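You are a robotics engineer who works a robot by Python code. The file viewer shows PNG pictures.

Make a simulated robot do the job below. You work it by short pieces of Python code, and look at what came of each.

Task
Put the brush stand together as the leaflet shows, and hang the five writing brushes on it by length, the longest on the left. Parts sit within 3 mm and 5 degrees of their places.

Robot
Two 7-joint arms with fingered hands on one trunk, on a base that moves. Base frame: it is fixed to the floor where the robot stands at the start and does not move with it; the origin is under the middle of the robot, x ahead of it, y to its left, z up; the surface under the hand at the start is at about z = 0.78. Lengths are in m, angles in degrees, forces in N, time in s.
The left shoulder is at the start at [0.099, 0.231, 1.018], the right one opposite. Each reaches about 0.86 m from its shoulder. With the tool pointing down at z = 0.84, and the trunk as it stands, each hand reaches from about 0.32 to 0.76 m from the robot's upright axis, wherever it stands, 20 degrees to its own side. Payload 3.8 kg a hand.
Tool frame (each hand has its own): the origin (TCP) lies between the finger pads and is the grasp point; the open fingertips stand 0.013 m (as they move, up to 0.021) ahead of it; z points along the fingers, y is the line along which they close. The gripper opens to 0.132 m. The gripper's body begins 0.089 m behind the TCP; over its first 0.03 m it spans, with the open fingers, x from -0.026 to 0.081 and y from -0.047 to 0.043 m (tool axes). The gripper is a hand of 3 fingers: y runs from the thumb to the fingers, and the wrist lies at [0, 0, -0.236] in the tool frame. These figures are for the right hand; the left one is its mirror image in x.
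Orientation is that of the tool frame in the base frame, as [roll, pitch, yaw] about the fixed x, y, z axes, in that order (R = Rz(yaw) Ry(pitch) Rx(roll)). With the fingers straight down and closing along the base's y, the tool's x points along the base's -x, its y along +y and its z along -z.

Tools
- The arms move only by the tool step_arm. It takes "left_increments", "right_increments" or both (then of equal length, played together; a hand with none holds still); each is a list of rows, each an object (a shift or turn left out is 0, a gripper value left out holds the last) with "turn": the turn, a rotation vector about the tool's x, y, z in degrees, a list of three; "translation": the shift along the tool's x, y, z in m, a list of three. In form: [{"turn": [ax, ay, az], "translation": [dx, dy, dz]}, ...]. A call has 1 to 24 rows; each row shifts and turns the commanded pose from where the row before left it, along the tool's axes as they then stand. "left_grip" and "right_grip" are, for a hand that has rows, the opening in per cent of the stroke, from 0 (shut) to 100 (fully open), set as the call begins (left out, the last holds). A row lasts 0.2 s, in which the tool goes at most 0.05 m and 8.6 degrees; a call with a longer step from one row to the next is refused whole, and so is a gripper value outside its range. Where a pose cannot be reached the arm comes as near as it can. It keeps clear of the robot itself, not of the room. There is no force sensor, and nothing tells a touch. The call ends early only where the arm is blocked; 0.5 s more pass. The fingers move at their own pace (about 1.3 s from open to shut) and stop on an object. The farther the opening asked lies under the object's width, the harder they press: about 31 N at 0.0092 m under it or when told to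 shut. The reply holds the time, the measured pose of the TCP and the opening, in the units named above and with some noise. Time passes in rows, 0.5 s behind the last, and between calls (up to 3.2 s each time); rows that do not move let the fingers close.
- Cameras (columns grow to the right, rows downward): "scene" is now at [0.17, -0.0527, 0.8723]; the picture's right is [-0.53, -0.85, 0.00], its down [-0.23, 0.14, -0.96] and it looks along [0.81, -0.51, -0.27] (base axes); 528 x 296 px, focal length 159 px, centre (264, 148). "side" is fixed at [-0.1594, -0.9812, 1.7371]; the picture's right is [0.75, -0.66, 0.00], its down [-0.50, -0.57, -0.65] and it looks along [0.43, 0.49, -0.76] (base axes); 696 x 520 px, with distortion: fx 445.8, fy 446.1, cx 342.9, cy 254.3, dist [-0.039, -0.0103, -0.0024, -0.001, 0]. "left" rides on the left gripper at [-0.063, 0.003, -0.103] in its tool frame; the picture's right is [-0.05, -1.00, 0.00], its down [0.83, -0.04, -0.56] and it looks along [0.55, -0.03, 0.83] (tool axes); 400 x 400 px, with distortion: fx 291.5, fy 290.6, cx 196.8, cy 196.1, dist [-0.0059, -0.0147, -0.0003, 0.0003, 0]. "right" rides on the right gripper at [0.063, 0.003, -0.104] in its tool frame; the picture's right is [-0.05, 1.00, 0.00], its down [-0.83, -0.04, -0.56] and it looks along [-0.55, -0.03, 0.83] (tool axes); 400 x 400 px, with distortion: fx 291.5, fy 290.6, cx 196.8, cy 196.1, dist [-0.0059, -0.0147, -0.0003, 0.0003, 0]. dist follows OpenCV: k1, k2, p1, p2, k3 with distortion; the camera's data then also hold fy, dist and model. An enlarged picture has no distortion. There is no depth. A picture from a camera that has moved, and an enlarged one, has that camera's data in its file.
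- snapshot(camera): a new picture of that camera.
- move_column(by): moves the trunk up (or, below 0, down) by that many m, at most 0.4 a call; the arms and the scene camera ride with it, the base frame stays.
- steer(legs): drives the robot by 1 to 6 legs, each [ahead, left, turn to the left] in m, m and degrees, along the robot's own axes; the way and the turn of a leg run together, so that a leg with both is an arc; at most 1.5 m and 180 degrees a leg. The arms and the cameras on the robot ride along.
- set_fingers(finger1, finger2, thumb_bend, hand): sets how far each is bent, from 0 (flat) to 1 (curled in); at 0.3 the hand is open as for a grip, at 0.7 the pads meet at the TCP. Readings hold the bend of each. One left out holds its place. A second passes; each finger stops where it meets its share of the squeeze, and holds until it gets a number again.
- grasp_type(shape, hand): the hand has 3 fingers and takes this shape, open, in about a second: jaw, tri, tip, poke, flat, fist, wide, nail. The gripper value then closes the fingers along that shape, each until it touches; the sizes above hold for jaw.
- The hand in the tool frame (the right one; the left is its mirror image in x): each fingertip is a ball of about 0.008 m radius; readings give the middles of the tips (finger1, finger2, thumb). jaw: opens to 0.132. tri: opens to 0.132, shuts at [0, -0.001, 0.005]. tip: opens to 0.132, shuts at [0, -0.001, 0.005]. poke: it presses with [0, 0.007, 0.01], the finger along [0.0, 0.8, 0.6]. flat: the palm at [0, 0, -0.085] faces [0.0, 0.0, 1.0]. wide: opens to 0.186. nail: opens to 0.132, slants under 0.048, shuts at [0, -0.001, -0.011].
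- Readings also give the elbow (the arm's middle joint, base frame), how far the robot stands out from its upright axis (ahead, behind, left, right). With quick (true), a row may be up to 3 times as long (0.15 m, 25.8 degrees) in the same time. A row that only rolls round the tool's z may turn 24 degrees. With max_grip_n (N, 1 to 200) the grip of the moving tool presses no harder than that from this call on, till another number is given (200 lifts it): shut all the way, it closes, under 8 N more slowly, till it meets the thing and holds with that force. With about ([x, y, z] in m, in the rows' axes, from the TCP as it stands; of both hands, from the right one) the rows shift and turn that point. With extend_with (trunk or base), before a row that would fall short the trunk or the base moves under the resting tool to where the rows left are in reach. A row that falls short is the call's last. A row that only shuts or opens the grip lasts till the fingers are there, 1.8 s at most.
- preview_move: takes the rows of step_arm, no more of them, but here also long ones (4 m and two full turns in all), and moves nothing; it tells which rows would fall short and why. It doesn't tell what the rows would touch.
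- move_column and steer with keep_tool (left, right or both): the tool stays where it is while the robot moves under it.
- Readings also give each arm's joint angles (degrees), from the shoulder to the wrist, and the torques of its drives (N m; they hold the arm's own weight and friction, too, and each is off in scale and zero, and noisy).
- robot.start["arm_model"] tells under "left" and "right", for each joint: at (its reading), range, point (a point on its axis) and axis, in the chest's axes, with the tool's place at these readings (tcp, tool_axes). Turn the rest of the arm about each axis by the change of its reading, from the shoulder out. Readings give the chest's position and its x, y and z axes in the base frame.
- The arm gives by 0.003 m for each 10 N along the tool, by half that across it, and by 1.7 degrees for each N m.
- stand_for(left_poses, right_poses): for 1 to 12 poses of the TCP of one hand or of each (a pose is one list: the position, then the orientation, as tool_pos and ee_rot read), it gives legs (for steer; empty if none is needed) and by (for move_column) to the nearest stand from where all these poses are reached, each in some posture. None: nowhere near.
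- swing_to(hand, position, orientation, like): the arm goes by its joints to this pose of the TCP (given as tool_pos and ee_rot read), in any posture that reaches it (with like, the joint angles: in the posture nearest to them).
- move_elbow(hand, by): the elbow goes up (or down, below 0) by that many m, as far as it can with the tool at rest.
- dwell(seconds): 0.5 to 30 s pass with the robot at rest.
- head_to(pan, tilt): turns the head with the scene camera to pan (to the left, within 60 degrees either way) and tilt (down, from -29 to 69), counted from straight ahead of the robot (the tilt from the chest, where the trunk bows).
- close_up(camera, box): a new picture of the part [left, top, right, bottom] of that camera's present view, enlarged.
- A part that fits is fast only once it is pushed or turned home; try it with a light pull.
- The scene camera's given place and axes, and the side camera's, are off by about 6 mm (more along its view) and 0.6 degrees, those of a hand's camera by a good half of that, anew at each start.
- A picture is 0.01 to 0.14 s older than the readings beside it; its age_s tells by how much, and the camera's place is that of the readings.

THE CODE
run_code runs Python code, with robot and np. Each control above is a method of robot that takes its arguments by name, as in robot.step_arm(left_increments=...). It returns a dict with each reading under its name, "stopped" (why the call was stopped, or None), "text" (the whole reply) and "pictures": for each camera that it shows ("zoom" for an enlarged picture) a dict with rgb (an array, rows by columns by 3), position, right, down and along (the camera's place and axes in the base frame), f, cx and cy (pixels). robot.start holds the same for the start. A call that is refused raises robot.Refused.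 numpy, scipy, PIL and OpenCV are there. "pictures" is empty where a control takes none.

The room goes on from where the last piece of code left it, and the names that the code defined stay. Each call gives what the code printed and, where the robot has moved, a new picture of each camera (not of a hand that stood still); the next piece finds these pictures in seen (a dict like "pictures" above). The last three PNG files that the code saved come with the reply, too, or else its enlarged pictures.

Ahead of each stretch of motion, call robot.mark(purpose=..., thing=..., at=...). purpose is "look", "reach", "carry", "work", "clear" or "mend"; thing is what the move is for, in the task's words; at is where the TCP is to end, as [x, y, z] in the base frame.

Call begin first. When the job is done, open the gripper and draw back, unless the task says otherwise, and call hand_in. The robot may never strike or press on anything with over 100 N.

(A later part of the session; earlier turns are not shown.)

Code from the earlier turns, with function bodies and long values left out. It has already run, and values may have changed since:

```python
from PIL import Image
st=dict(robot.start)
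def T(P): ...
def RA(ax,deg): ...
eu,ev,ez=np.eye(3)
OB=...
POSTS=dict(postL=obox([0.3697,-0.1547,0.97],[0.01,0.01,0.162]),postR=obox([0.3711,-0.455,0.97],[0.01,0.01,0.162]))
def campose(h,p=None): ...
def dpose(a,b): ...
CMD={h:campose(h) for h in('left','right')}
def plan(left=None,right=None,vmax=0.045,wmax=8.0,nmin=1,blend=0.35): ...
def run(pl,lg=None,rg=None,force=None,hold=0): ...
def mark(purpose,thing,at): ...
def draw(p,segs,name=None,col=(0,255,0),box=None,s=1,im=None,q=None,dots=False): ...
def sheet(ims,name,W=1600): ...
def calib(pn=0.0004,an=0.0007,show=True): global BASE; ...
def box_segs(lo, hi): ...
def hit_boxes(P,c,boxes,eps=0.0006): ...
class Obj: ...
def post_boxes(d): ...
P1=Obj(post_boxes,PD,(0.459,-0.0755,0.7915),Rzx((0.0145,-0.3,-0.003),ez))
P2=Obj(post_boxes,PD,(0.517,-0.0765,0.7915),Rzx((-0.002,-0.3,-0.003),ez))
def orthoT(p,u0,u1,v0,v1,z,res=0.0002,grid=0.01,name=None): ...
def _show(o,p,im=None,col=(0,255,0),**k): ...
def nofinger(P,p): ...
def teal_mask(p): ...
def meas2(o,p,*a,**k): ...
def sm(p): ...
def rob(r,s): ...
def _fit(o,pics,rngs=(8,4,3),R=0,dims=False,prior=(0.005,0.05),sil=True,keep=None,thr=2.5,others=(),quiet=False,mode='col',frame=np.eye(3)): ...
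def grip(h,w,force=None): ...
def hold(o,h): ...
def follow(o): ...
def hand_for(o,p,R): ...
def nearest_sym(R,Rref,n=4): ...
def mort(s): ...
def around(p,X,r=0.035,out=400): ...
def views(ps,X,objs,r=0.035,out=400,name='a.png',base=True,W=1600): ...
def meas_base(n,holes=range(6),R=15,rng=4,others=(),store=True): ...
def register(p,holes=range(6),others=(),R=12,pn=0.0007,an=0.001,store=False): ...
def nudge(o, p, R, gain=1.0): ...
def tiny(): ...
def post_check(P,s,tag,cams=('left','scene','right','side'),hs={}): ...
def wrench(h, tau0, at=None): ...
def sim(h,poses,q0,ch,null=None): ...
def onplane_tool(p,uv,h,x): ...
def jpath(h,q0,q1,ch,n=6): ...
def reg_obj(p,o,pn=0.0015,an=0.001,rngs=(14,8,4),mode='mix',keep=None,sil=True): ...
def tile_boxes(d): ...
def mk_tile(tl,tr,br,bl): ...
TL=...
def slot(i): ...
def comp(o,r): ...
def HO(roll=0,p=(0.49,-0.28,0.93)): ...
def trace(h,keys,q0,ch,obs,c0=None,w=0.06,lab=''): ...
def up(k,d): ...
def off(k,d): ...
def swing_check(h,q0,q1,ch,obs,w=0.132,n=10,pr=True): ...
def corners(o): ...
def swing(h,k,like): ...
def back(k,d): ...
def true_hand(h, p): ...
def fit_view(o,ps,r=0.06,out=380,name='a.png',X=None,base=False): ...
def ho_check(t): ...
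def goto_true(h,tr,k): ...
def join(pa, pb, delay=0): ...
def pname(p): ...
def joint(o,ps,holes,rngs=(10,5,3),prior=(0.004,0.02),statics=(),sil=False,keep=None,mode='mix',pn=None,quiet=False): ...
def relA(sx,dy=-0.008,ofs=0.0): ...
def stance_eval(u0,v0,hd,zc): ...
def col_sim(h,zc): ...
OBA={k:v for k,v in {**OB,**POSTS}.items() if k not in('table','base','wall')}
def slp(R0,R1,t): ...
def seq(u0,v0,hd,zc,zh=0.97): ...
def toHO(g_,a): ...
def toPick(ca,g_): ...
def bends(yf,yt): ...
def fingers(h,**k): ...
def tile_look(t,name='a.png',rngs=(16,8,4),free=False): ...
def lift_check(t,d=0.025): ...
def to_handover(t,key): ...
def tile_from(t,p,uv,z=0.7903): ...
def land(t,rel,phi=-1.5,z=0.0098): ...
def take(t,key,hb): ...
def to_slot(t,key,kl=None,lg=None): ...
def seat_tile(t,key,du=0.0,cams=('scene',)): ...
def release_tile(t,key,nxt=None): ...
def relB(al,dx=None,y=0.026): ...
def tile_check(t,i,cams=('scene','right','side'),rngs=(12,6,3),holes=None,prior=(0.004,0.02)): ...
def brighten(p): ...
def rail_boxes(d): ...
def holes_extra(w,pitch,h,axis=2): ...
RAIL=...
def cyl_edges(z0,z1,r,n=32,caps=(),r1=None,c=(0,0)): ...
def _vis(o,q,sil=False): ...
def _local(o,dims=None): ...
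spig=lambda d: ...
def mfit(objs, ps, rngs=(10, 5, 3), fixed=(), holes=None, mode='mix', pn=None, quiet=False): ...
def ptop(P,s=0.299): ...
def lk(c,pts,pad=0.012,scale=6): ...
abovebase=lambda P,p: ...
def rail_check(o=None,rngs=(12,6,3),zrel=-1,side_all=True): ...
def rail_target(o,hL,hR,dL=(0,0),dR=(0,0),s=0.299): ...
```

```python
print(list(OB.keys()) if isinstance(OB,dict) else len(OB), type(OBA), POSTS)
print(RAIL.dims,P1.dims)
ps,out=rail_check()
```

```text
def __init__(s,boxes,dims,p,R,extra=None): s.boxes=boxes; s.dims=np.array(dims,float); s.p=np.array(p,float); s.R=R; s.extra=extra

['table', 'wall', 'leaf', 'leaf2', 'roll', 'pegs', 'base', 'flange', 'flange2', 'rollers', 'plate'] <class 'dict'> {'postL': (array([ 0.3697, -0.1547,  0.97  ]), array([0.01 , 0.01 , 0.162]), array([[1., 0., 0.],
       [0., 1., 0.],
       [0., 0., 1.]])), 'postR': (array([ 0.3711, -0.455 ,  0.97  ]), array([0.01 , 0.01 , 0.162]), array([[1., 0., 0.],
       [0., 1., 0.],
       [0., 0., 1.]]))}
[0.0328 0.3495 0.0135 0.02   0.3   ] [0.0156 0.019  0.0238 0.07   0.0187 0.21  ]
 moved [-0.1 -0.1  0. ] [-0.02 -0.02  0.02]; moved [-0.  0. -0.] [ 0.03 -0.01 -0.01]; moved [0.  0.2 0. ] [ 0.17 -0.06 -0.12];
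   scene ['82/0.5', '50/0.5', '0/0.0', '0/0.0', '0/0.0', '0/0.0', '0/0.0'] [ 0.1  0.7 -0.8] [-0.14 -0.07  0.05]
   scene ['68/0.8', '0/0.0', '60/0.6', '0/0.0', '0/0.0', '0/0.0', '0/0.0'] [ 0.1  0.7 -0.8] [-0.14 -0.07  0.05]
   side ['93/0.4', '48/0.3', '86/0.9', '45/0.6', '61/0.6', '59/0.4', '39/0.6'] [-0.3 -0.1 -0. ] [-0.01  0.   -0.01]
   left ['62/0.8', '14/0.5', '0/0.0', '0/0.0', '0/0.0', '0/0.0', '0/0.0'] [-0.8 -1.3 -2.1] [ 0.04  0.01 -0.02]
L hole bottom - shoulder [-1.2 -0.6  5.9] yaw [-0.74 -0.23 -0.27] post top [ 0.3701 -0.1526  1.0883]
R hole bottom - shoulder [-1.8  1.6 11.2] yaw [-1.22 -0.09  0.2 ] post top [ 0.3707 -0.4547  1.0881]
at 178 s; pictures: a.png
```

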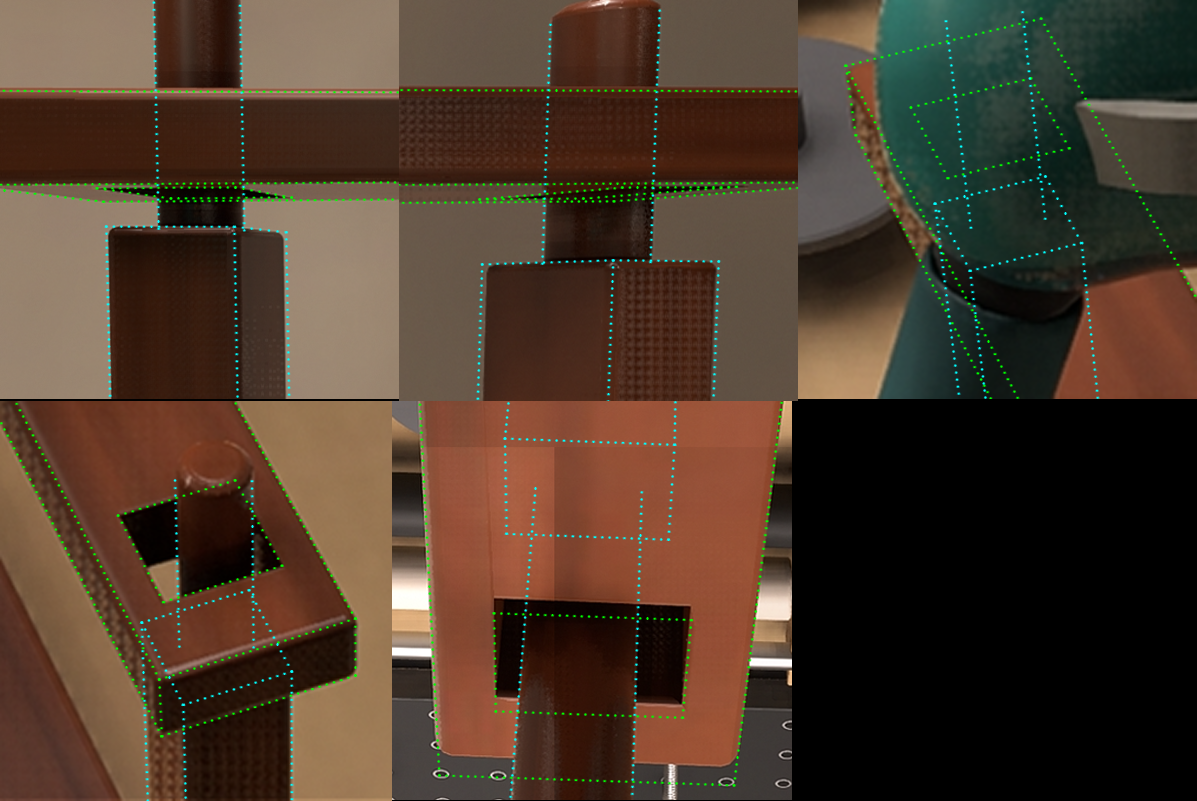

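```python
def rail_key(hL,hR,dL=(0,0),dR=(0,0),anchor='L'):
    a,b,R=rail_target(RAIL,hL,hR,dL,dR)
    c=(a-R[:,1]*0.15 if anchor=='L' else (b+R[:,1]*0.15 if anchor=='R' else (a+b)/2))+R[:,2]*RAIL.dims[2]/2
    return nudge(RAIL,c,R)
tau0=np.array(st['left_joint torques'])
k1=rail_key(0.003,0.009); k2=rail_key(-0.003,0.003)
print(dpose(k1,CMD['left']),dpose(k2,CMD['left']))
mark('carry','lower rail',(0.37,-0.303,0.885))
run(plan(left=[k1,k2],vmax=0.003,wmax=1,nmin=4),hold=1)
print(wrench('left',tau0))
ps,out=rail_check()
```

```text
(array([ 1.5,  0.6, -2.6]), array([-0.13,  0.04,  0.11])) (array([ 1.5,  0.6, -8.6]), array([-0.13,  0.04,  0.11]))
left at [ 0.3699 -0.3012  1.1043] err [1.2 0.9 1.1] [ 0.19  0.2  -0.2 ] w 0.0289 q [117  60 -69 118 -65  94 -58] elb [ 0.502 -0.029  1.302]
(array([0.6, 0.8, 0.5]), array([-0.18,  0.22,  0.01]))
 moved [ 0.2  1.  -0.5] [ 0.73 -0.06  0.18]; moved [0.  0.1 0.1] [-0.05  0.05 -0.03]; moved [-0.1  0.1  0. ] [ 0.07  0.04 -0.15];
   scene ['56/0.4', '33/0.4', '0/0.0', '0/0.0', '0/0.0', '0/0.0', '0/0.0'] [-0.1  0.9 -1. ] [-0.14 -0.08  0.  ]
   scene ['76/0.9', '0/0.0', '59/0.4', '0/0.0', '0/0.0', '0/0.0', '0/0.0'] [-0.1  0.9 -1. ] [-0.14 -0.08  0.  ]
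   side ['92/0.5', '46/0.5', '94/1.0', '46/0.6', '60/0.6', '59/0.4', '39/0.4'] [-0.3 -0.2 -0. ] [-0.01  0.   -0.01]
   left ['67/0.3', '16/0.5', '0/0.0', '0/0.0', '0/0.0', '0/0.0', '0/0.0'] [-0.9 -0.8 -1. ] [-0.01 -0.   -0.01]
L hole bottom - shoulder [ 0.5  0.3 -1.7] yaw [-0.03 -0.24 -0.08] post top [ 0.3703 -0.1523  1.0883]
R hole bottom - shoulder [0.9 2.9 0.2] yaw [-0.63 -0.09  0.52] post top [ 0.3708 -0.455   1.0881]
at 179 s; pictures: scene, left, side, a.png
```

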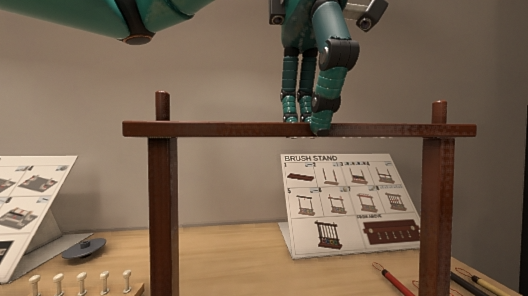

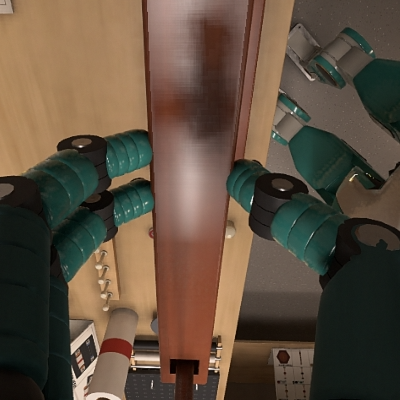

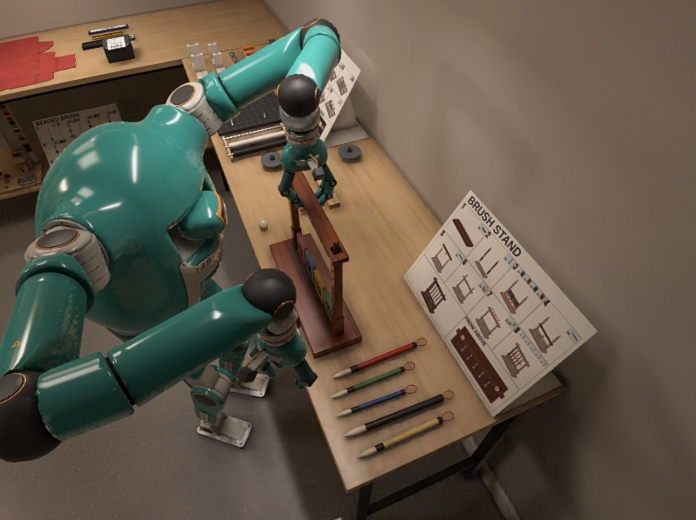

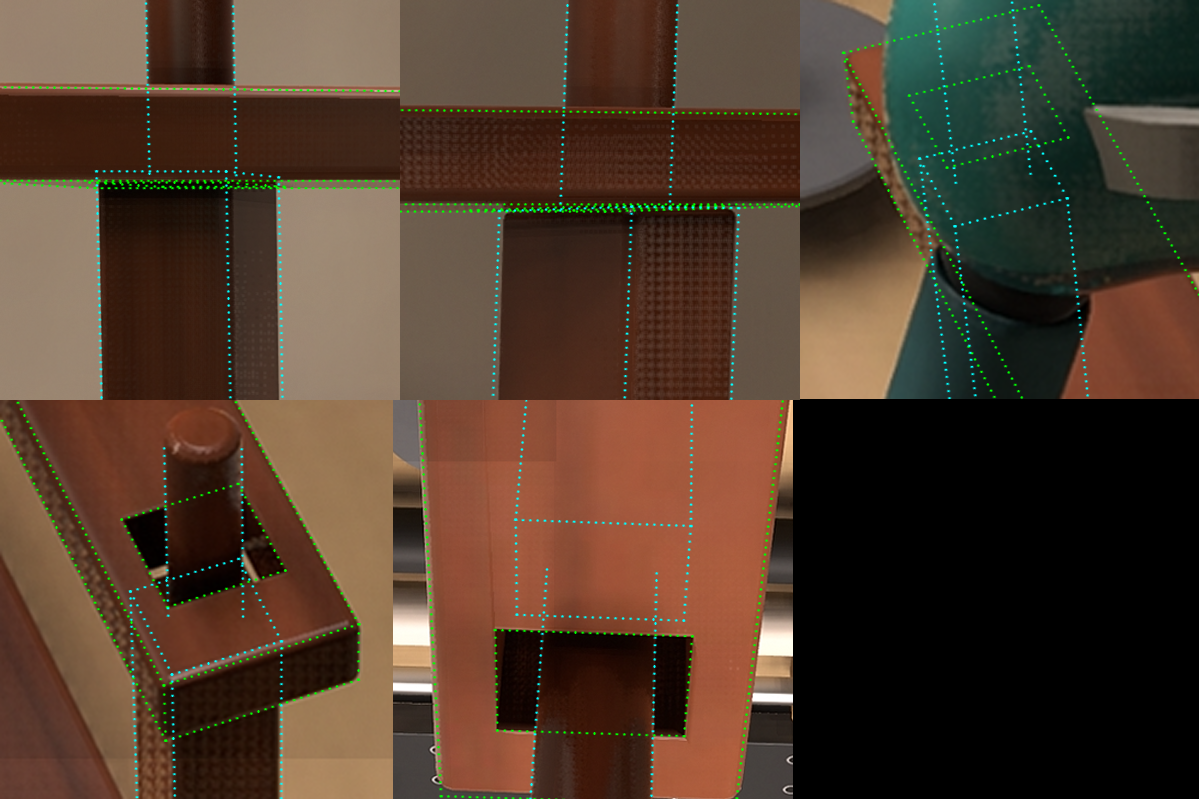

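```python
k1=rail_key(-0.006,0.002,dL=(0.0003,0.0003),dR=(0.0003,0))
k2=rail_key(-0.007,0.0015,anchor='R')
print(dpose(k1,CMD['left']),dpose(k2,CMD['left']))
run(plan(left=[k1,k2],vmax=0.002,wmax=0.6,nmin=4),hold=1)
print(wrench('left',tau0))
ps,out=rail_check()
```

```text
(array([-0.4,  0.4, -1.3]), array([-1.15,  0.  , -0.09])) (array([-0.7, -2.6, -2. ]), array([-1.24,  0.  , -0.09]))
left at [ 0.3691 -0.303   1.1029] err [1.2 1.8 1.6] [ 0.08  0.36 -0.09] w 0.0289 q [116  60 -68 118 -66  93 -58] elb [ 0.503 -0.029  1.303]
(array([0.9, 0.5, 0.5]), array([-0.05,  0.24,  0.02]))
 moved [-0.7 -0.9 -0.4] [-0.39 -0.02 -0.19]; moved [ 0.1 -0.   0. ] [-0.22 -0.1  -0.09]; moved [-0.   0.1  0. ] [ 0.01  0.01 -0.14];
   scene ['60/0.7', '16/2.0', '0/0.0', '0/0.0', '0/0.0', '0/0.0', '0/0.0'] [-0.1  1.  -0.8] [-0.16 -0.07  0.02]
   scene ['74/0.6', '0/0.0', '59/0.7', '0/0.0', '0/0.0', '0/0.0', '0/0.0'] [-0.1  1.  -0.8] [-0.16 -0.07  0.02]
   side ['90/0.4', '46/0.2', '91/0.9', '46/0.5', '60/0.6', '59/0.4', '39/0.5'] [-0.3 -0.1  0. ] [-0.01 -0.   -0.02]
   left ['62/0.4', '16/0.6', '0/0.0', '0/0.0', '0/0.0', '0/0.0', '0/0.0'] [-1.3 -1.  -1.6] [-0.01 -0.    0.  ]
L hole bottom - shoulder [-0.1 -4.  -8. ] yaw [-1.54 -0.   -0.15] post top [ 0.3699 -0.1512  1.0883]
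R hole bottom - shoulder [-1.  -0.1  3. ] yaw [-2.37  0.05  0.49] post top [ 0.3708 -0.455   1.0881]
at 180 s; pictures: scene, side, a.png
```

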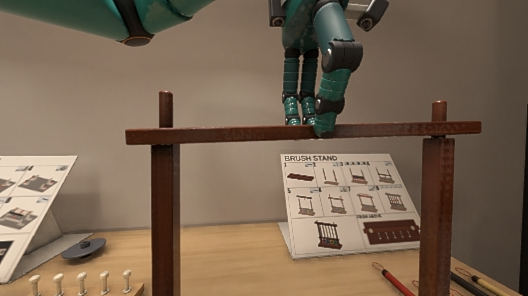

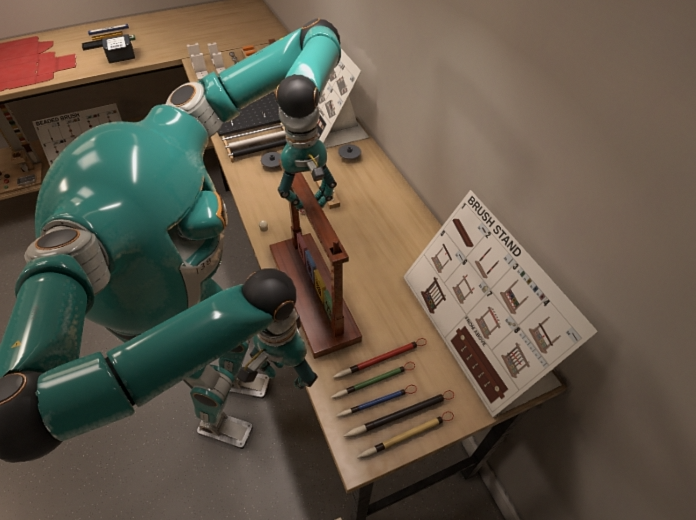

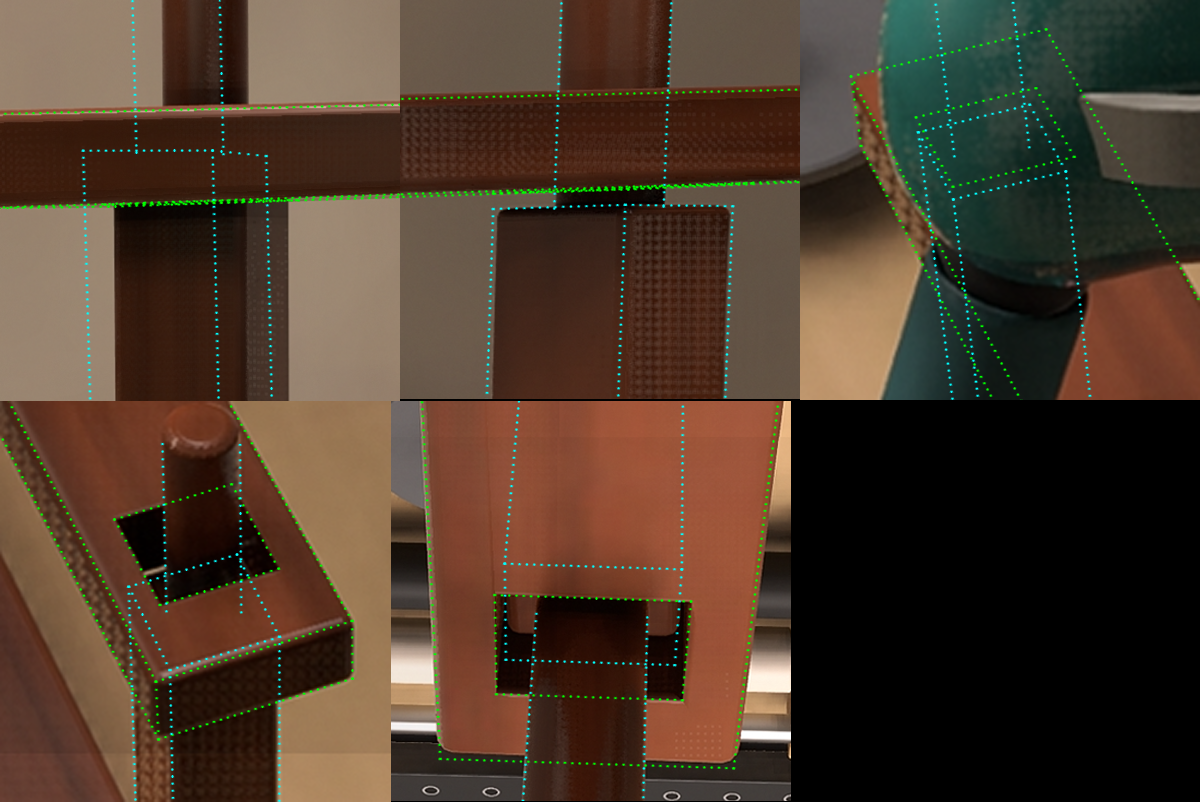

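```python
P1.R=RA(eu,np.degrees(0.0038/0.299))@P1.R; print(ptop(P1))
k1=rail_key(-0.009,0.0005,dR=(-0.0002,0),anchor='R')
k2=rail_key(-0.011,-0.007,dR=(-0.0002,0),anchor='R')
print(dpose(k1,CMD['left']),dpose(k2,CMD['left']))
run(plan(left=[k1,k2],vmax=0.0025,wmax=0.6,nmin=4),hold=1)
print(wrench('left',tau0))
ps,out=rail_check()
```

```text
[ 0.3699 -0.155   1.0883]
(array([ 0.4,  0.1, -1.8]), array([ 0.29, -0.14,  0.12])) (array([ 0.4, -0.1, -6.5]), array([ 1.34, -0.14,  0.12]))
left at [ 0.3693 -0.3026  1.0975] err [0.9 2.3 2.8] [-0.1   0.34  0.05] w 0.0288 q [116  59 -69 118 -66  93 -58] elb [ 0.503 -0.031  1.299]
(array([1. , 0.2, 1.1]), array([-0.14,  0.25, -0.03]))
 moved [0.7 0.8 2.2] [-0.98 -0.17  0.05]; moved [0.  0.2 0. ] [-0.14  0.17 -0.06]; moved [-0.  0.  0.] [ 0.01  0.01 -0.12];
   scene ['9/0.3', '47/0.3', '0/0.0', '0/0.0', '0/0.0', '0/0.0', '0/0.0'] [-0.5  1.4 -0.2] [-0.08 -0.1  -0.08]
   scene ['5/0.8', '0/0.0', '33/0.7', '0/0.0', '0/0.0', '0/0.0', '0/0.0'] [-0.5  1.4 -0.2] [-0.08 -0.1  -0.08]
   side ['87/0.8', '44/0.5', '95/0.9', '45/0.7', '62/0.6', '59/0.3', '39/0.5'] [-0.3 -0.3 -0. ] [-0.01 -0.   -0.02]
   left ['31/1.1', '16/0.6', '0/0.0', '0/0.0', '0/0.0', '0/0.0', '0/0.0'] [-0.4 -1.3 -1.8] [-0.   -0.02  0.01]
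L hole bottom - shoulder [ -0.8   0.2 -10.9] yaw [-1.96 -0.5   0.22] post top [ 0.3708 -0.1541  1.0884]
R hole bottom - shoulder [ 0.8  1.4 -0.7] yaw [-2.21 -0.28  0.91] post top [ 0.3709 -0.455   1.0881]
at 182 s; pictures: scene, left, side, a.png
```

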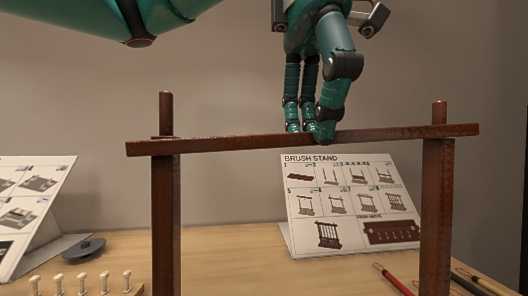

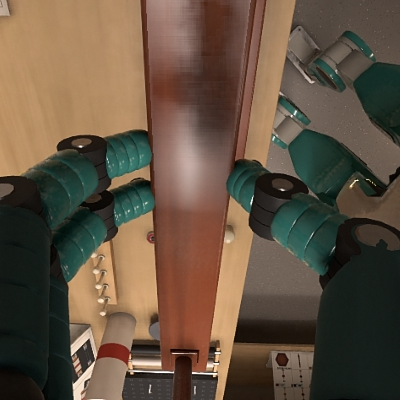

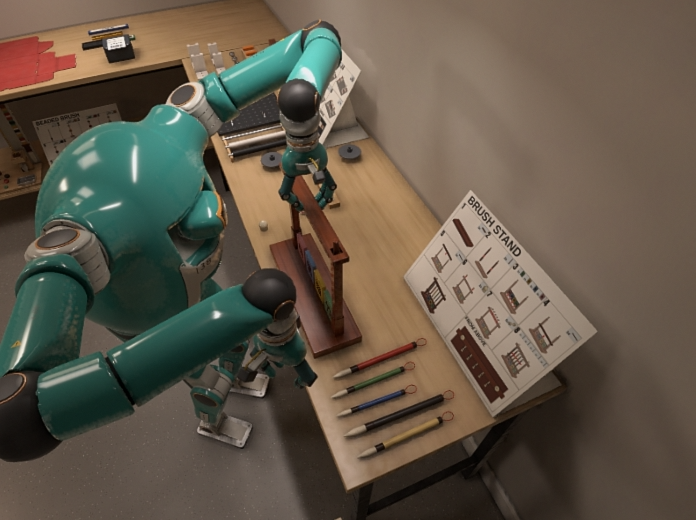

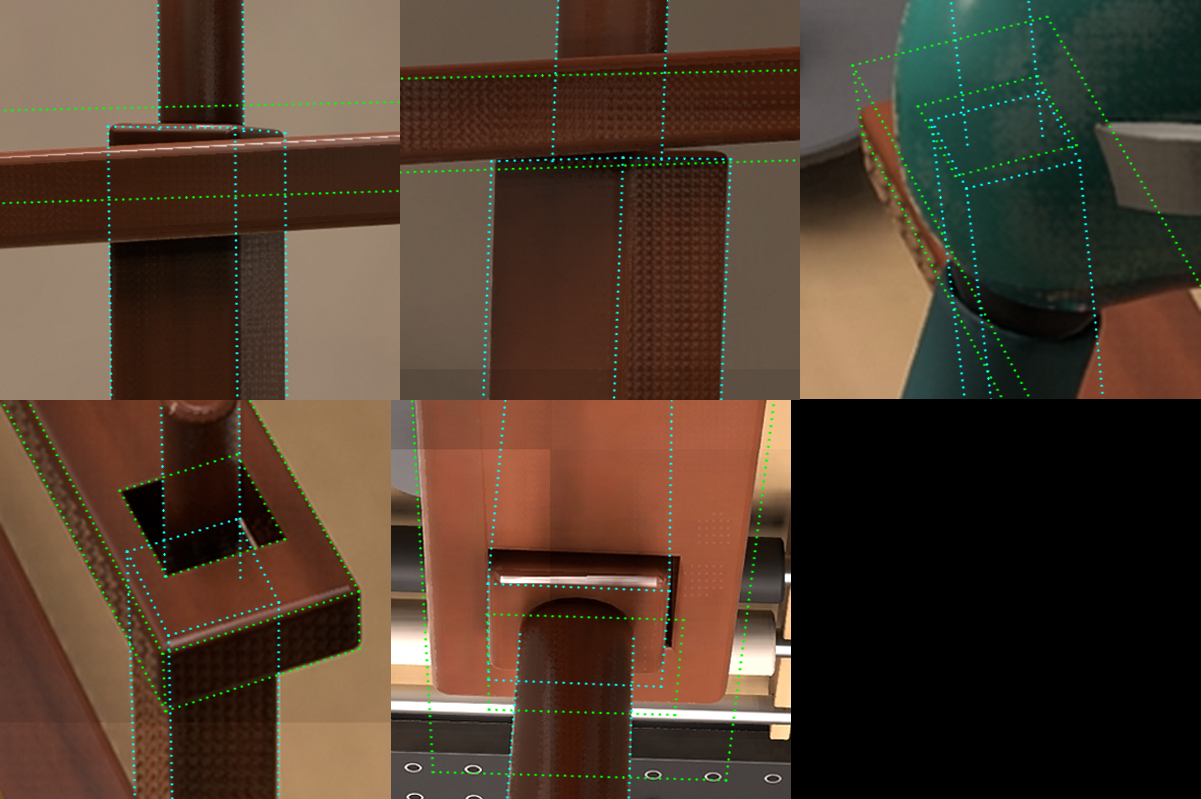

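```python
a,b,R=rail_target(RAIL,-0.0175,0.0003); RAIL.R=R; RAIL.p=b+R[:,1]*0.15+R[:,2]*RAIL.dims[2]/2+np.array([0.0004,0.001,0]); hold(RAIL,'left')
ps,out=rail_check(rngs=(10,6,3))
X=ptop(P2)
ims=[]
for p in (ps[1],ps[2]):
    k=around(p,X,0.022,600); ims.append(brighten(draw(p,[],**k)) )
sheet(ims,'b.png')
```

```text
moved [-0.5 -0.4  0.1] [0.01 0.05 0.24]; moved [ 0.1  0.  -0. ] [ 0.17 -0.09  0.02]; moved [ 0.  -0.   0.1] [ 0.05 -0.02 -0.1 ];
   scene ['18/0.4', '72/0.4', '0/0.0', '0/0.0', '0/0.0', '0/0.0', '0/0.0'] [-0.3  0.9 -0.8] [-0.09 -0.08 -0.01]
   scene ['5/3.0', '0/0.0', '53/0.9', '0/0.0', '0/0.0', '0/0.0', '0/0.0'] [-0.3  0.9 -0.8] [-0.09 -0.08 -0.01]
   side ['89/0.5', '44/0.5', '94/0.9', '46/0.5', '62/0.5', '59/0.4', '39/0.6'] [-0.3 -0.2  0.1] [-0.01 -0.   -0.02]
   left ['48/0.3', '47/0.4', '0/0.0', '0/0.0', '0/0.0', '0/0.0', '0/0.0'] [-0.7 -0.5 -2.2] [ 0.   -0.01  0.  ]
L hole bottom - shoulder [ -0.3  -0.1 -17.3] yaw [-3.57 -0.19  0.13] post top [ 0.3705 -0.1549  1.0884]
R hole bottom - shoulder [0.6 0.8 0.3] yaw [-3.7  -0.02  0.94] post top [ 0.3707 -0.4553  1.0882]
Traceback (most recent call last):
  File "code121", line 6, in <module>
    k=around(p,X,0.022,600); ims.append(brighten(draw(p,[],**k)) )
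                                        ~~~~~~~~^^^^^^^^^^^^^^^^
  File "code99", line 2, in brighten
    def brighten(p): q=dict(p); q['rgb']=np.clip(p['rgb'].astype(float)**0.7*7.5,0,255).astype(np.uint8); return q
                       ~~~~^^^
ValueError: dictionary update sequence element #0 has length 601; 2 is required
at 182 s; pictures: a.png
```

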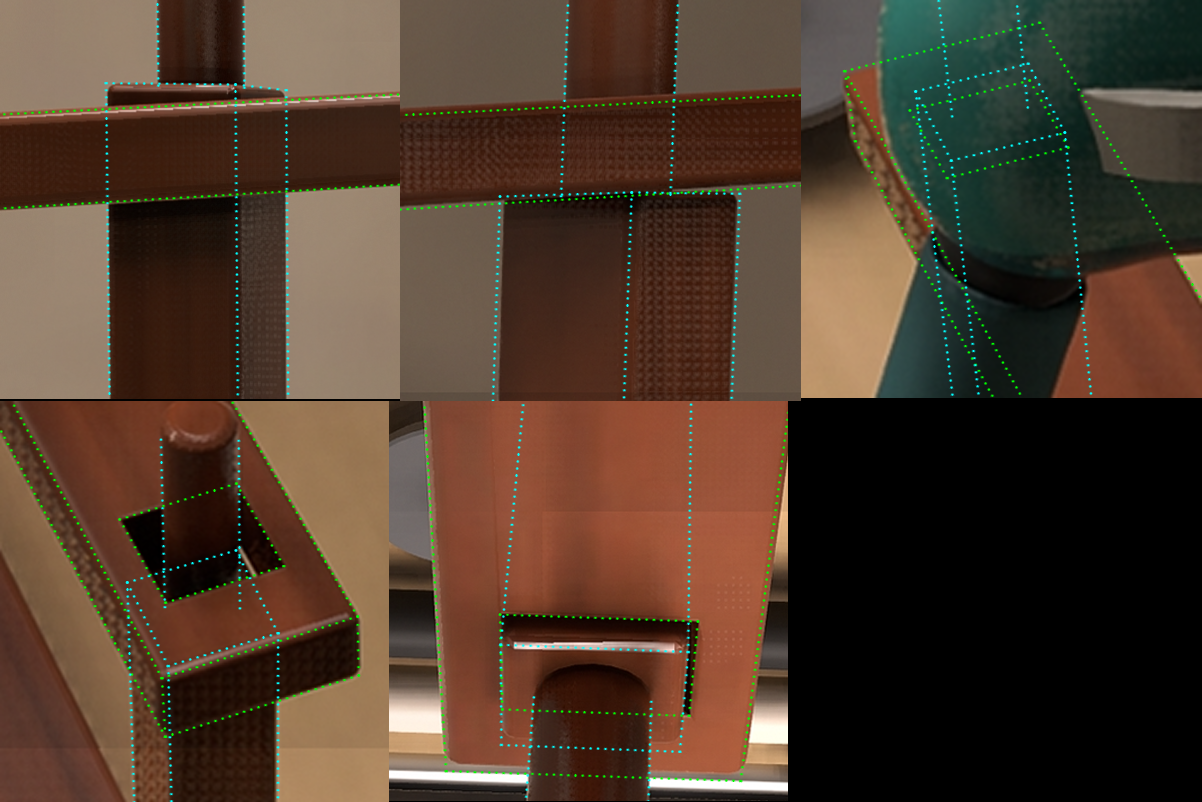

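```python
X=ptop(P2)
ims=[]
for p in (ps[1],ps[2]):
    k=around(p,X+(0,0,0.004),0.022,700); ims.append(draw(brighten(p),[],**k))
    print(p['cam'],T(p['position']))
sheet(ims,'b.png')
```

```text
scene [ 0.2102 -0.2364  1.0806]
side [ 0.1722 -0.979   1.7371]
at 182 s; pictures: b.png
```

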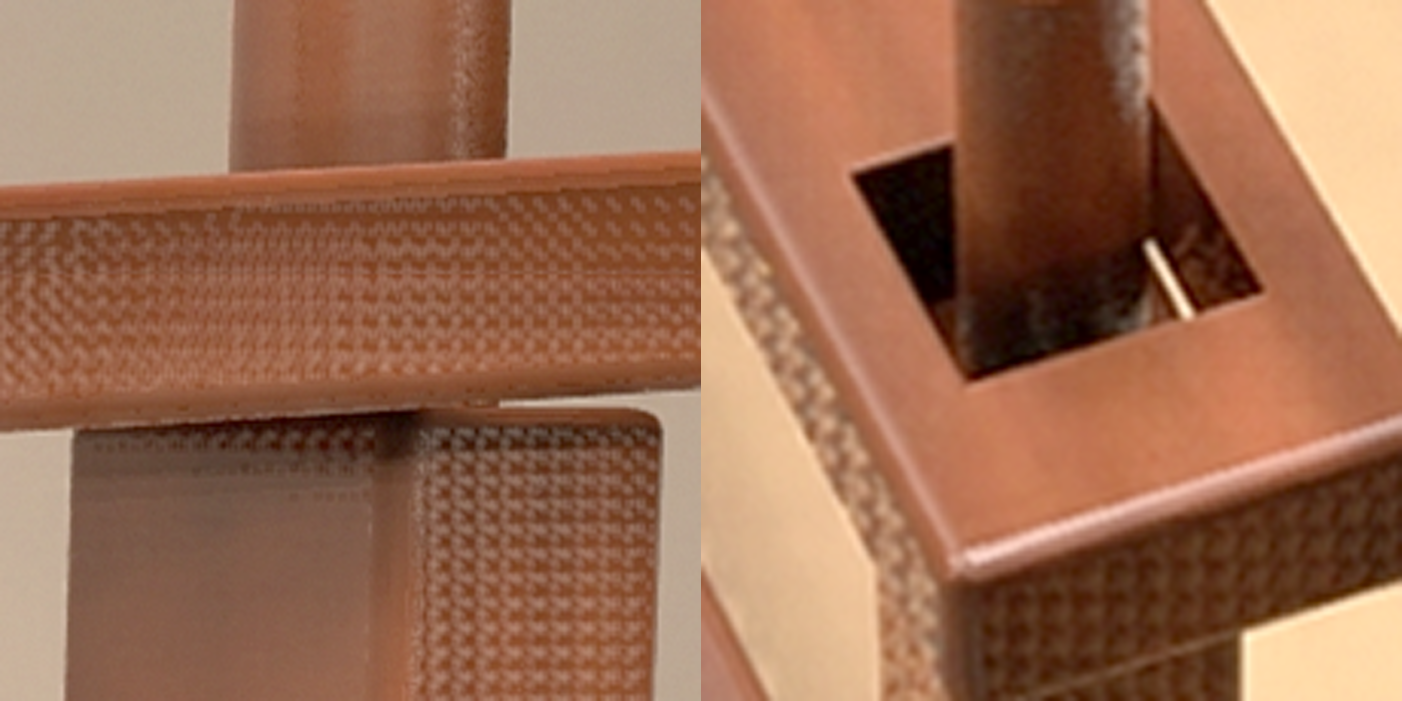

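```python
e=RAIL.p-RAIL.R[:,1]*0.15
p=lk('scene',[e+(0,0.03,0.03),e+(-0.02,-0.035,0.03),e+(0,0.02,-0.03),ptop(P2,0.345)])
k=around(p,e+(0,-0.005,0.005),0.036,900); im=RAIL.show(brighten(p),**k); im=P2.show(p,im,col=(0,255,255),**k)
e2=RAIL.p+RAIL.R[:,1]*0.15
p2=lk('scene',[e2+(0,0.04,0.03),e2+(-0.02,-0.035,0.03),e2+(0,0.02,-0.03),ptop(P1,0.345)])
k=around(p2,e2+(0,0.005,0.005),0.036,700); im2=RAIL.show(brighten(p2),**k); im2=P1.show(p2,im2,col=(0,255,255),**k)
sheet([im,im2],'a.png',1650)
```

```text
at 182 s; pictures: a.png
```

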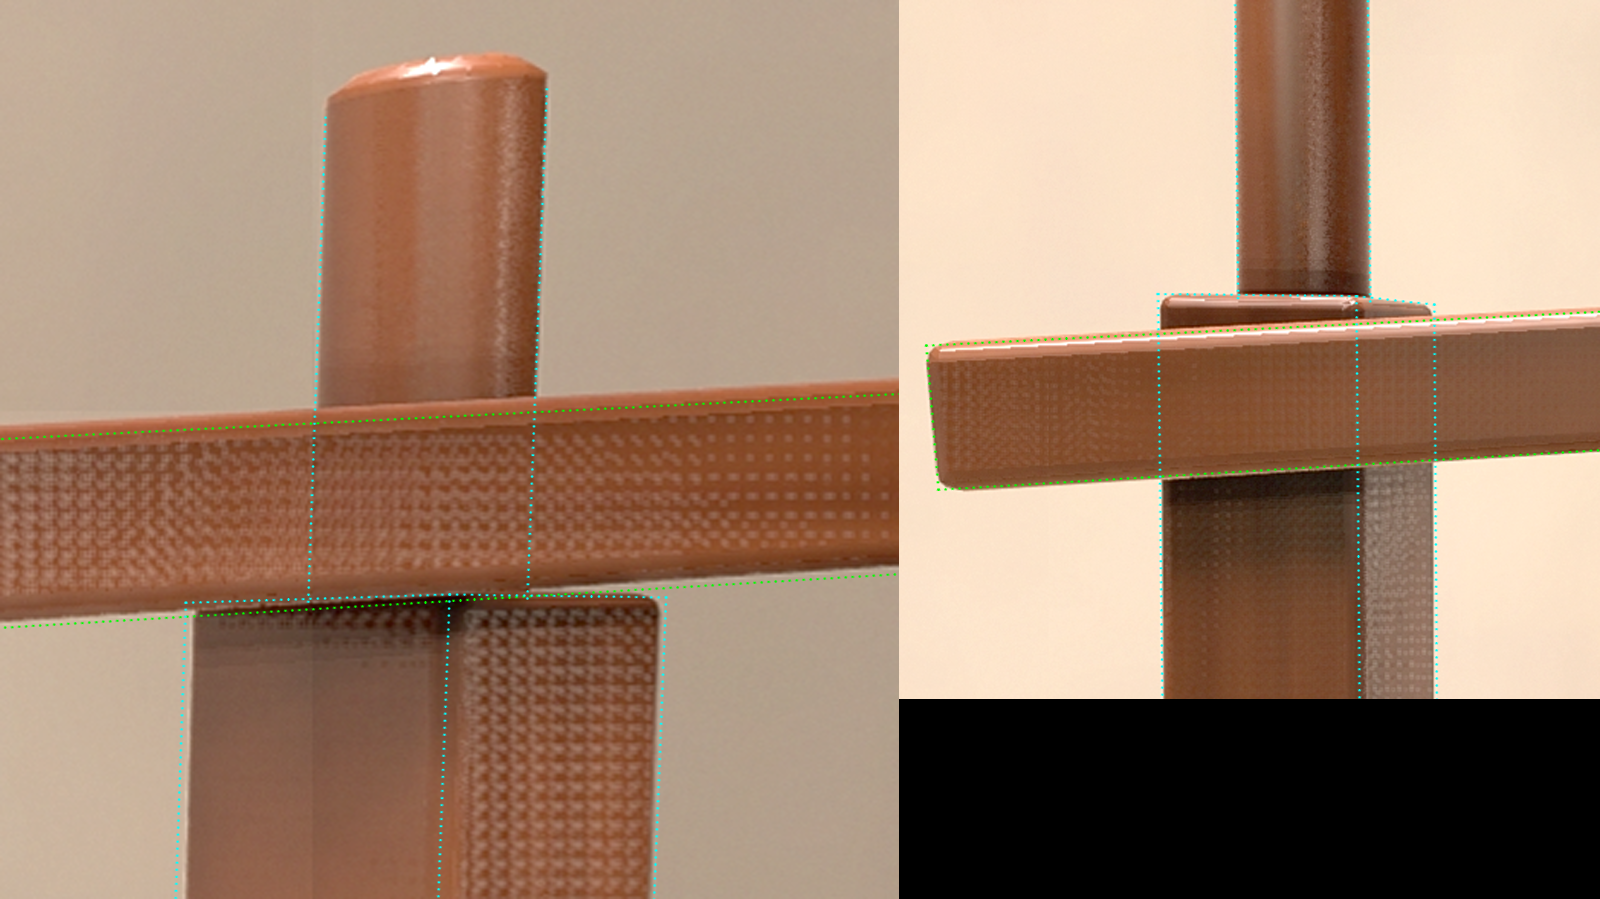

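```python
a,b,R=rail_target(RAIL,-0.0173,0.0012); RAIL.R=R; RAIL.p=b+R[:,1]*0.15+R[:,2]*RAIL.dims[2]/2; hold(RAIL,'left')
def rail_check2(rngs=(8,5,3),show=True):
    o=RAIL; follow(o); ends=[o.p+o.R[:,1]*s_*0.15 for s_ in(1,-1)]
    ps=[lk('scene',[e+(-0.02,0.03,0.02),e+(-0.02,-0.03,0.02),e+(0,0.02,-0.10),ptop(P,0.34)]) for e,P in zip(ends,(P1,P2))]
    ps+=[lk('side',[ends[0]+(0,0.03,0),ends[1]-(0,0.03,0),P1.p,P2.p,ptop(P1,0.34),ptop(P2,0.34)],0.02)]
    mfit([(o,0.003,0.015,None,False),(P1,0.0004,0.01,abovebase,True),(P2,0.0004,0.01,abovebase,True)],ps,rngs,fixed=[(x,lambda P,p:P[:,1]>-0.028,False) for x in TL.values()])
    hold(o,'left'); out=[]
    for s_,P,nm in((1,P1,'L'),(-1,P2,'R')):
        h_=o.p+o.R[:,1]*s_*0.15-o.R[:,2]*o.dims[2]/2; d=(h_-ptop(P))@P.R; out.append(d); print(nm,'hole bottom - shoulder',(d*1000).round(1),'yaw',dpose((o.p,o.R),(P.p,P.R))[1],'post top',ptop(P))
    ims=[]
    for p,X,r in[(ps[0],ends[0],0.035),(ps[1],ends[1]+(0,-0.012,0),0.055),(ps[2],ends[1],0.028)]:
        k=around(p,X,r,500 if r<0.05 else 1000); im=o.show(brighten(p),**k)
        for P in(P1,P2): im=P.show(p,im,col=(0,255,255),**k)
        ims.append(im if r<0.05 else im[250:750])
    sheet([ims[0],ims[2],ims[1]],'a.png',1050); return ps,out
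ps,out=rail_check2()
```

```text
moved [-0.3  0.1 -0.2] [0.01 0.16 0.28]; moved [-0.   0.1  0.1] [-0.04  0.2   0.1 ]; moved [ 0.  0. -0.] [ 0.05 -0.03 -0.13];
   scene ['18/0.3', '67/0.3', '0/0.0', '0/0.0', '0/0.0', '0/0.0', '0/0.0'] [-0.4  0.7 -0.8] [-0.1  -0.07  0.  ]
   scene ['8/1.0', '0/0.0', '53/0.8', '0/0.0', '0/0.0', '0/0.0', '0/0.0'] [-0.4  0.7 -0.8] [-0.1  -0.07  0.  ]
   side ['88/0.4', '44/0.9', '94/1.0', '46/0.6', '60/0.6', '59/0.4', '39/0.5'] [-0.3 -0.2  0.1] [-0.01 -0.   -0.02]
L hole bottom - shoulder [ -2.   -1.1 -17.5] yaw [-3.68 -0.28  0.13] post top [ 0.3715 -0.1547  1.0884]
R hole bottom - shoulder [0.6 0.4 1. ] yaw [-3.9   0.12  1.17] post top [ 0.3706 -0.4555  1.0882]
at 182 s; pictures: a.png
```

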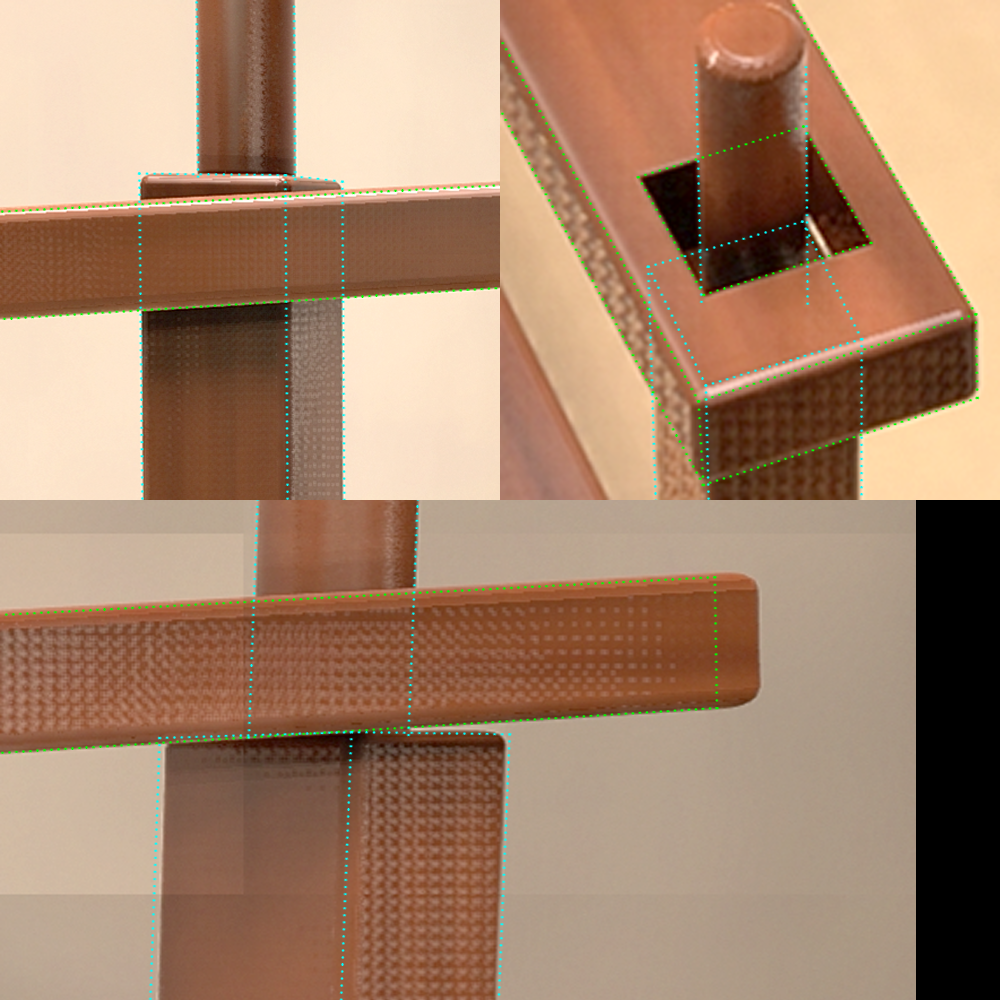

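```python
c0=campose('left')
k1=rail_key(-0.010,0.002,dL=(-0.0012,0),dR=(0.0004,0.0004+0.0022),anchor='R')
print(dpose(k1,CMD['left']))
run(plan(left=[k1],vmax=0.002,wmax=0.6,nmin=3),hold=1)
print(wrench('left',tau0), dpose(campose('left'),c0))
ps,out=rail_check2()
X=ptop(P2); k=around(ps[2],X+(0,0,0.004),0.022,700); Image.fromarray(draw(brighten(ps[2]),[],**k)).save('b.png')
```

```text
(array([0.3, 2.1, 4.2]), array([ 1.22, -0.15, -0.19]))
left at [ 0.3692 -0.302   1.1012] err [0.6 0.9 2.3] [-0.27  0.47 -0.16] w 0.0288 q [116  59 -69 118 -65  94 -58] elb [ 0.501 -0.034  1.302]
(array([1. , 0.6, 1.1]), array([-0.22,  0.26,  0.06])) (array([-0. ,  0.7,  3.7]), array([ 1.04, -0.03, -0.41]))
 moved [-0.2  1.  -0.2] [ 0.23 -0.   -0.09]; moved [-0.   0.   0.1] [ 0.1  -0.18 -0.08]; moved [0.1 0.  0.1] [-0.38 -0.25 -0.11];
   scene ['17/0.6', '17/0.9', '0/0.0', '0/0.0', '0/0.0', '0/0.0', '0/0.0'] [-0.6  0.9 -1. ] [-0.1  -0.08  0.01]
   scene ['9/0.5', '0/0.0', '54/0.4', '0/0.0', '0/0.0', '0/0.0', '0/0.0'] [-0.6  0.9 -1. ] [-0.1  -0.08  0.01]
   side ['90/0.3', '46/0.5', '93/0.9', '46/0.5', '60/0.6', '59/0.4', '37/0.5'] [-0.3 -0.2  0.1] [-0.01 -0.   -0.02]
L hole bottom - shoulder [  0.1   1.5 -10.7] yaw [-2.51 -0.12 -0.3 ] post top [ 0.3705 -0.1551  1.0885]
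R hole bottom - shoulder [0.3 0.1 1. ] yaw [-2.24  0.35  0.77] post top [ 0.3694 -0.4535  1.0883]
at 183 s; pictures: scene, left, side, a.png, b.png
```

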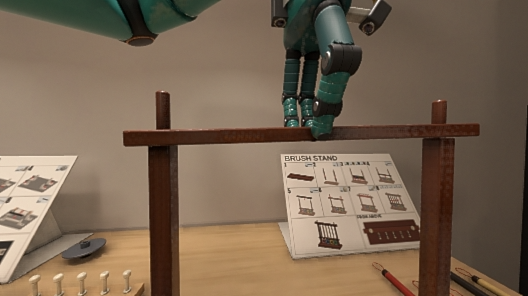

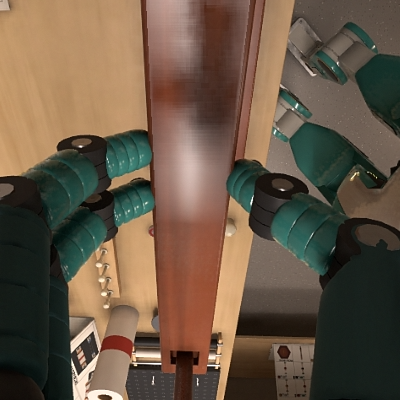

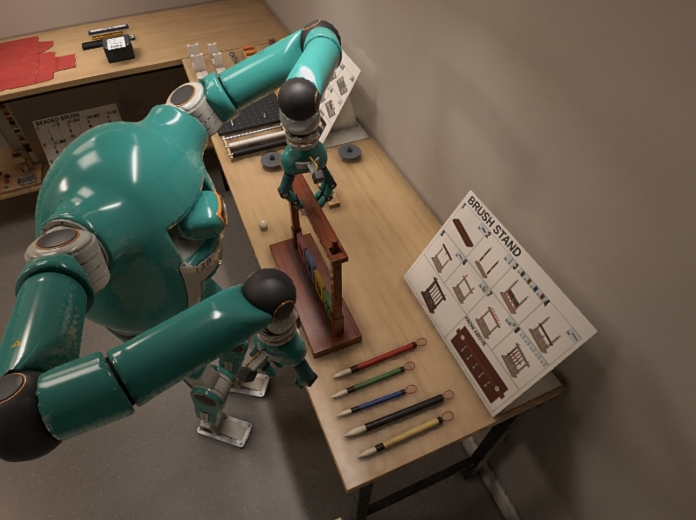

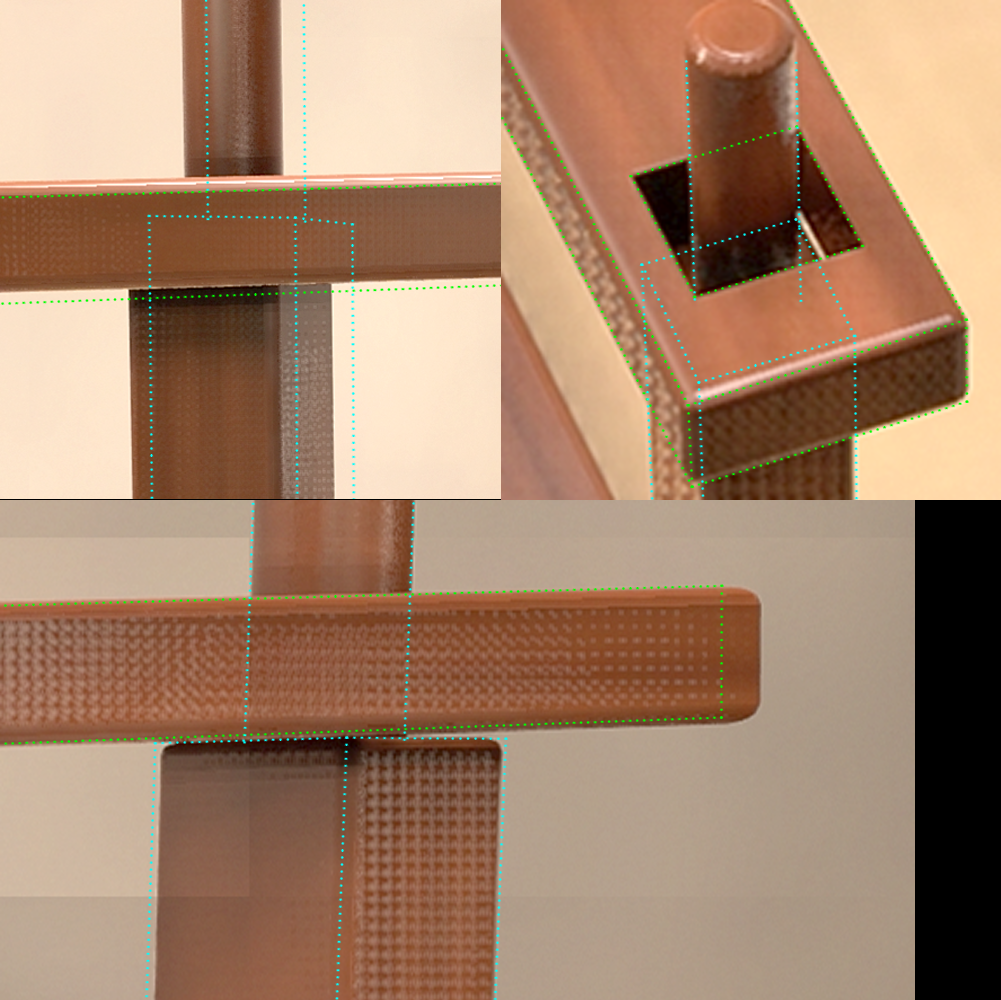

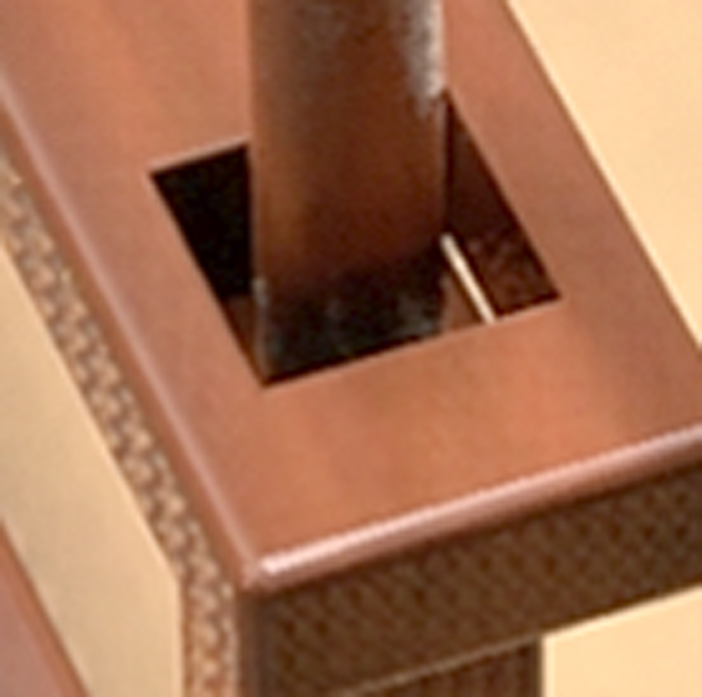

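```python
c0=campose('left')
P1.R=RA(eu,-np.degrees(0.003/0.299))@P1.R
k1=off(CMD['left'],(0,0.0003,0.0032))
run(plan(left=[k1],vmax=0.002,wmax=0.6,nmin=2),hold=1)
print(wrench('left',tau0), dpose(campose('left'),c0))
ps,out=rail_check2((12,6,3))
X=ptop(P2); k=around(ps[2],X+(0,0,0.004),0.022,700); Image.fromarray(draw(brighten(ps[2]),[],**k)).save('b.png')
```

```text
left at [ 0.3698 -0.3024  1.1026] err [1.1 0.2 0.5] [-0.27  0.43 -0.24] w 0.0288 q [116  59 -69 117 -65  95 -58] elb [ 0.501 -0.033  1.303]
(array([ 1.1,  0.7, -0.6]), array([-0.19,  0.3 ,  0.07])) (array([ 0.5, -0.4,  1.4]), array([ 0.01, -0.05, -0.08]))
 moved [-1.7 -1.9  0.6] [-0.18  0.3   0.28]; moved [-0.   0.1  0.1] [0.12 0.12 0.05]; moved [ 0.1 -0.1 -0.2] [ 0.24 -0.03 -0.15];
   scene ['22/0.4', '38/0.2', '0/0.0', '0/0.0', '0/0.0', '0/0.0', '0/0.0'] [-0.5  0.2 -0.9] [-0.08 -0.04  0.02]
   scene ['76/1.2', '0/0.0', '52/0.8', '0/0.0', '0/0.0', '0/0.0', '0/0.0'] [-0.5  0.2 -0.9] [-0.08 -0.04  0.02]
   side ['90/0.6', '46/0.7', '92/0.8', '45/0.4', '59/0.6', '59/0.4', '37/0.5'] [-0.3 -0.1  0.2] [-0.01 -0.   -0.02]
L hole bottom - shoulder [-2.3 -3.2 -9.3] yaw [-2.22  0.   -0.14] post top [ 0.3711 -0.1527  1.0885]
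R hole bottom - shoulder [-0.3 -0.8  3.6] yaw [-2.65  0.63  1.13] post top [ 0.3693 -0.4548  1.0881]
at 184 s; pictures: scene, side, a.png, b.png
```

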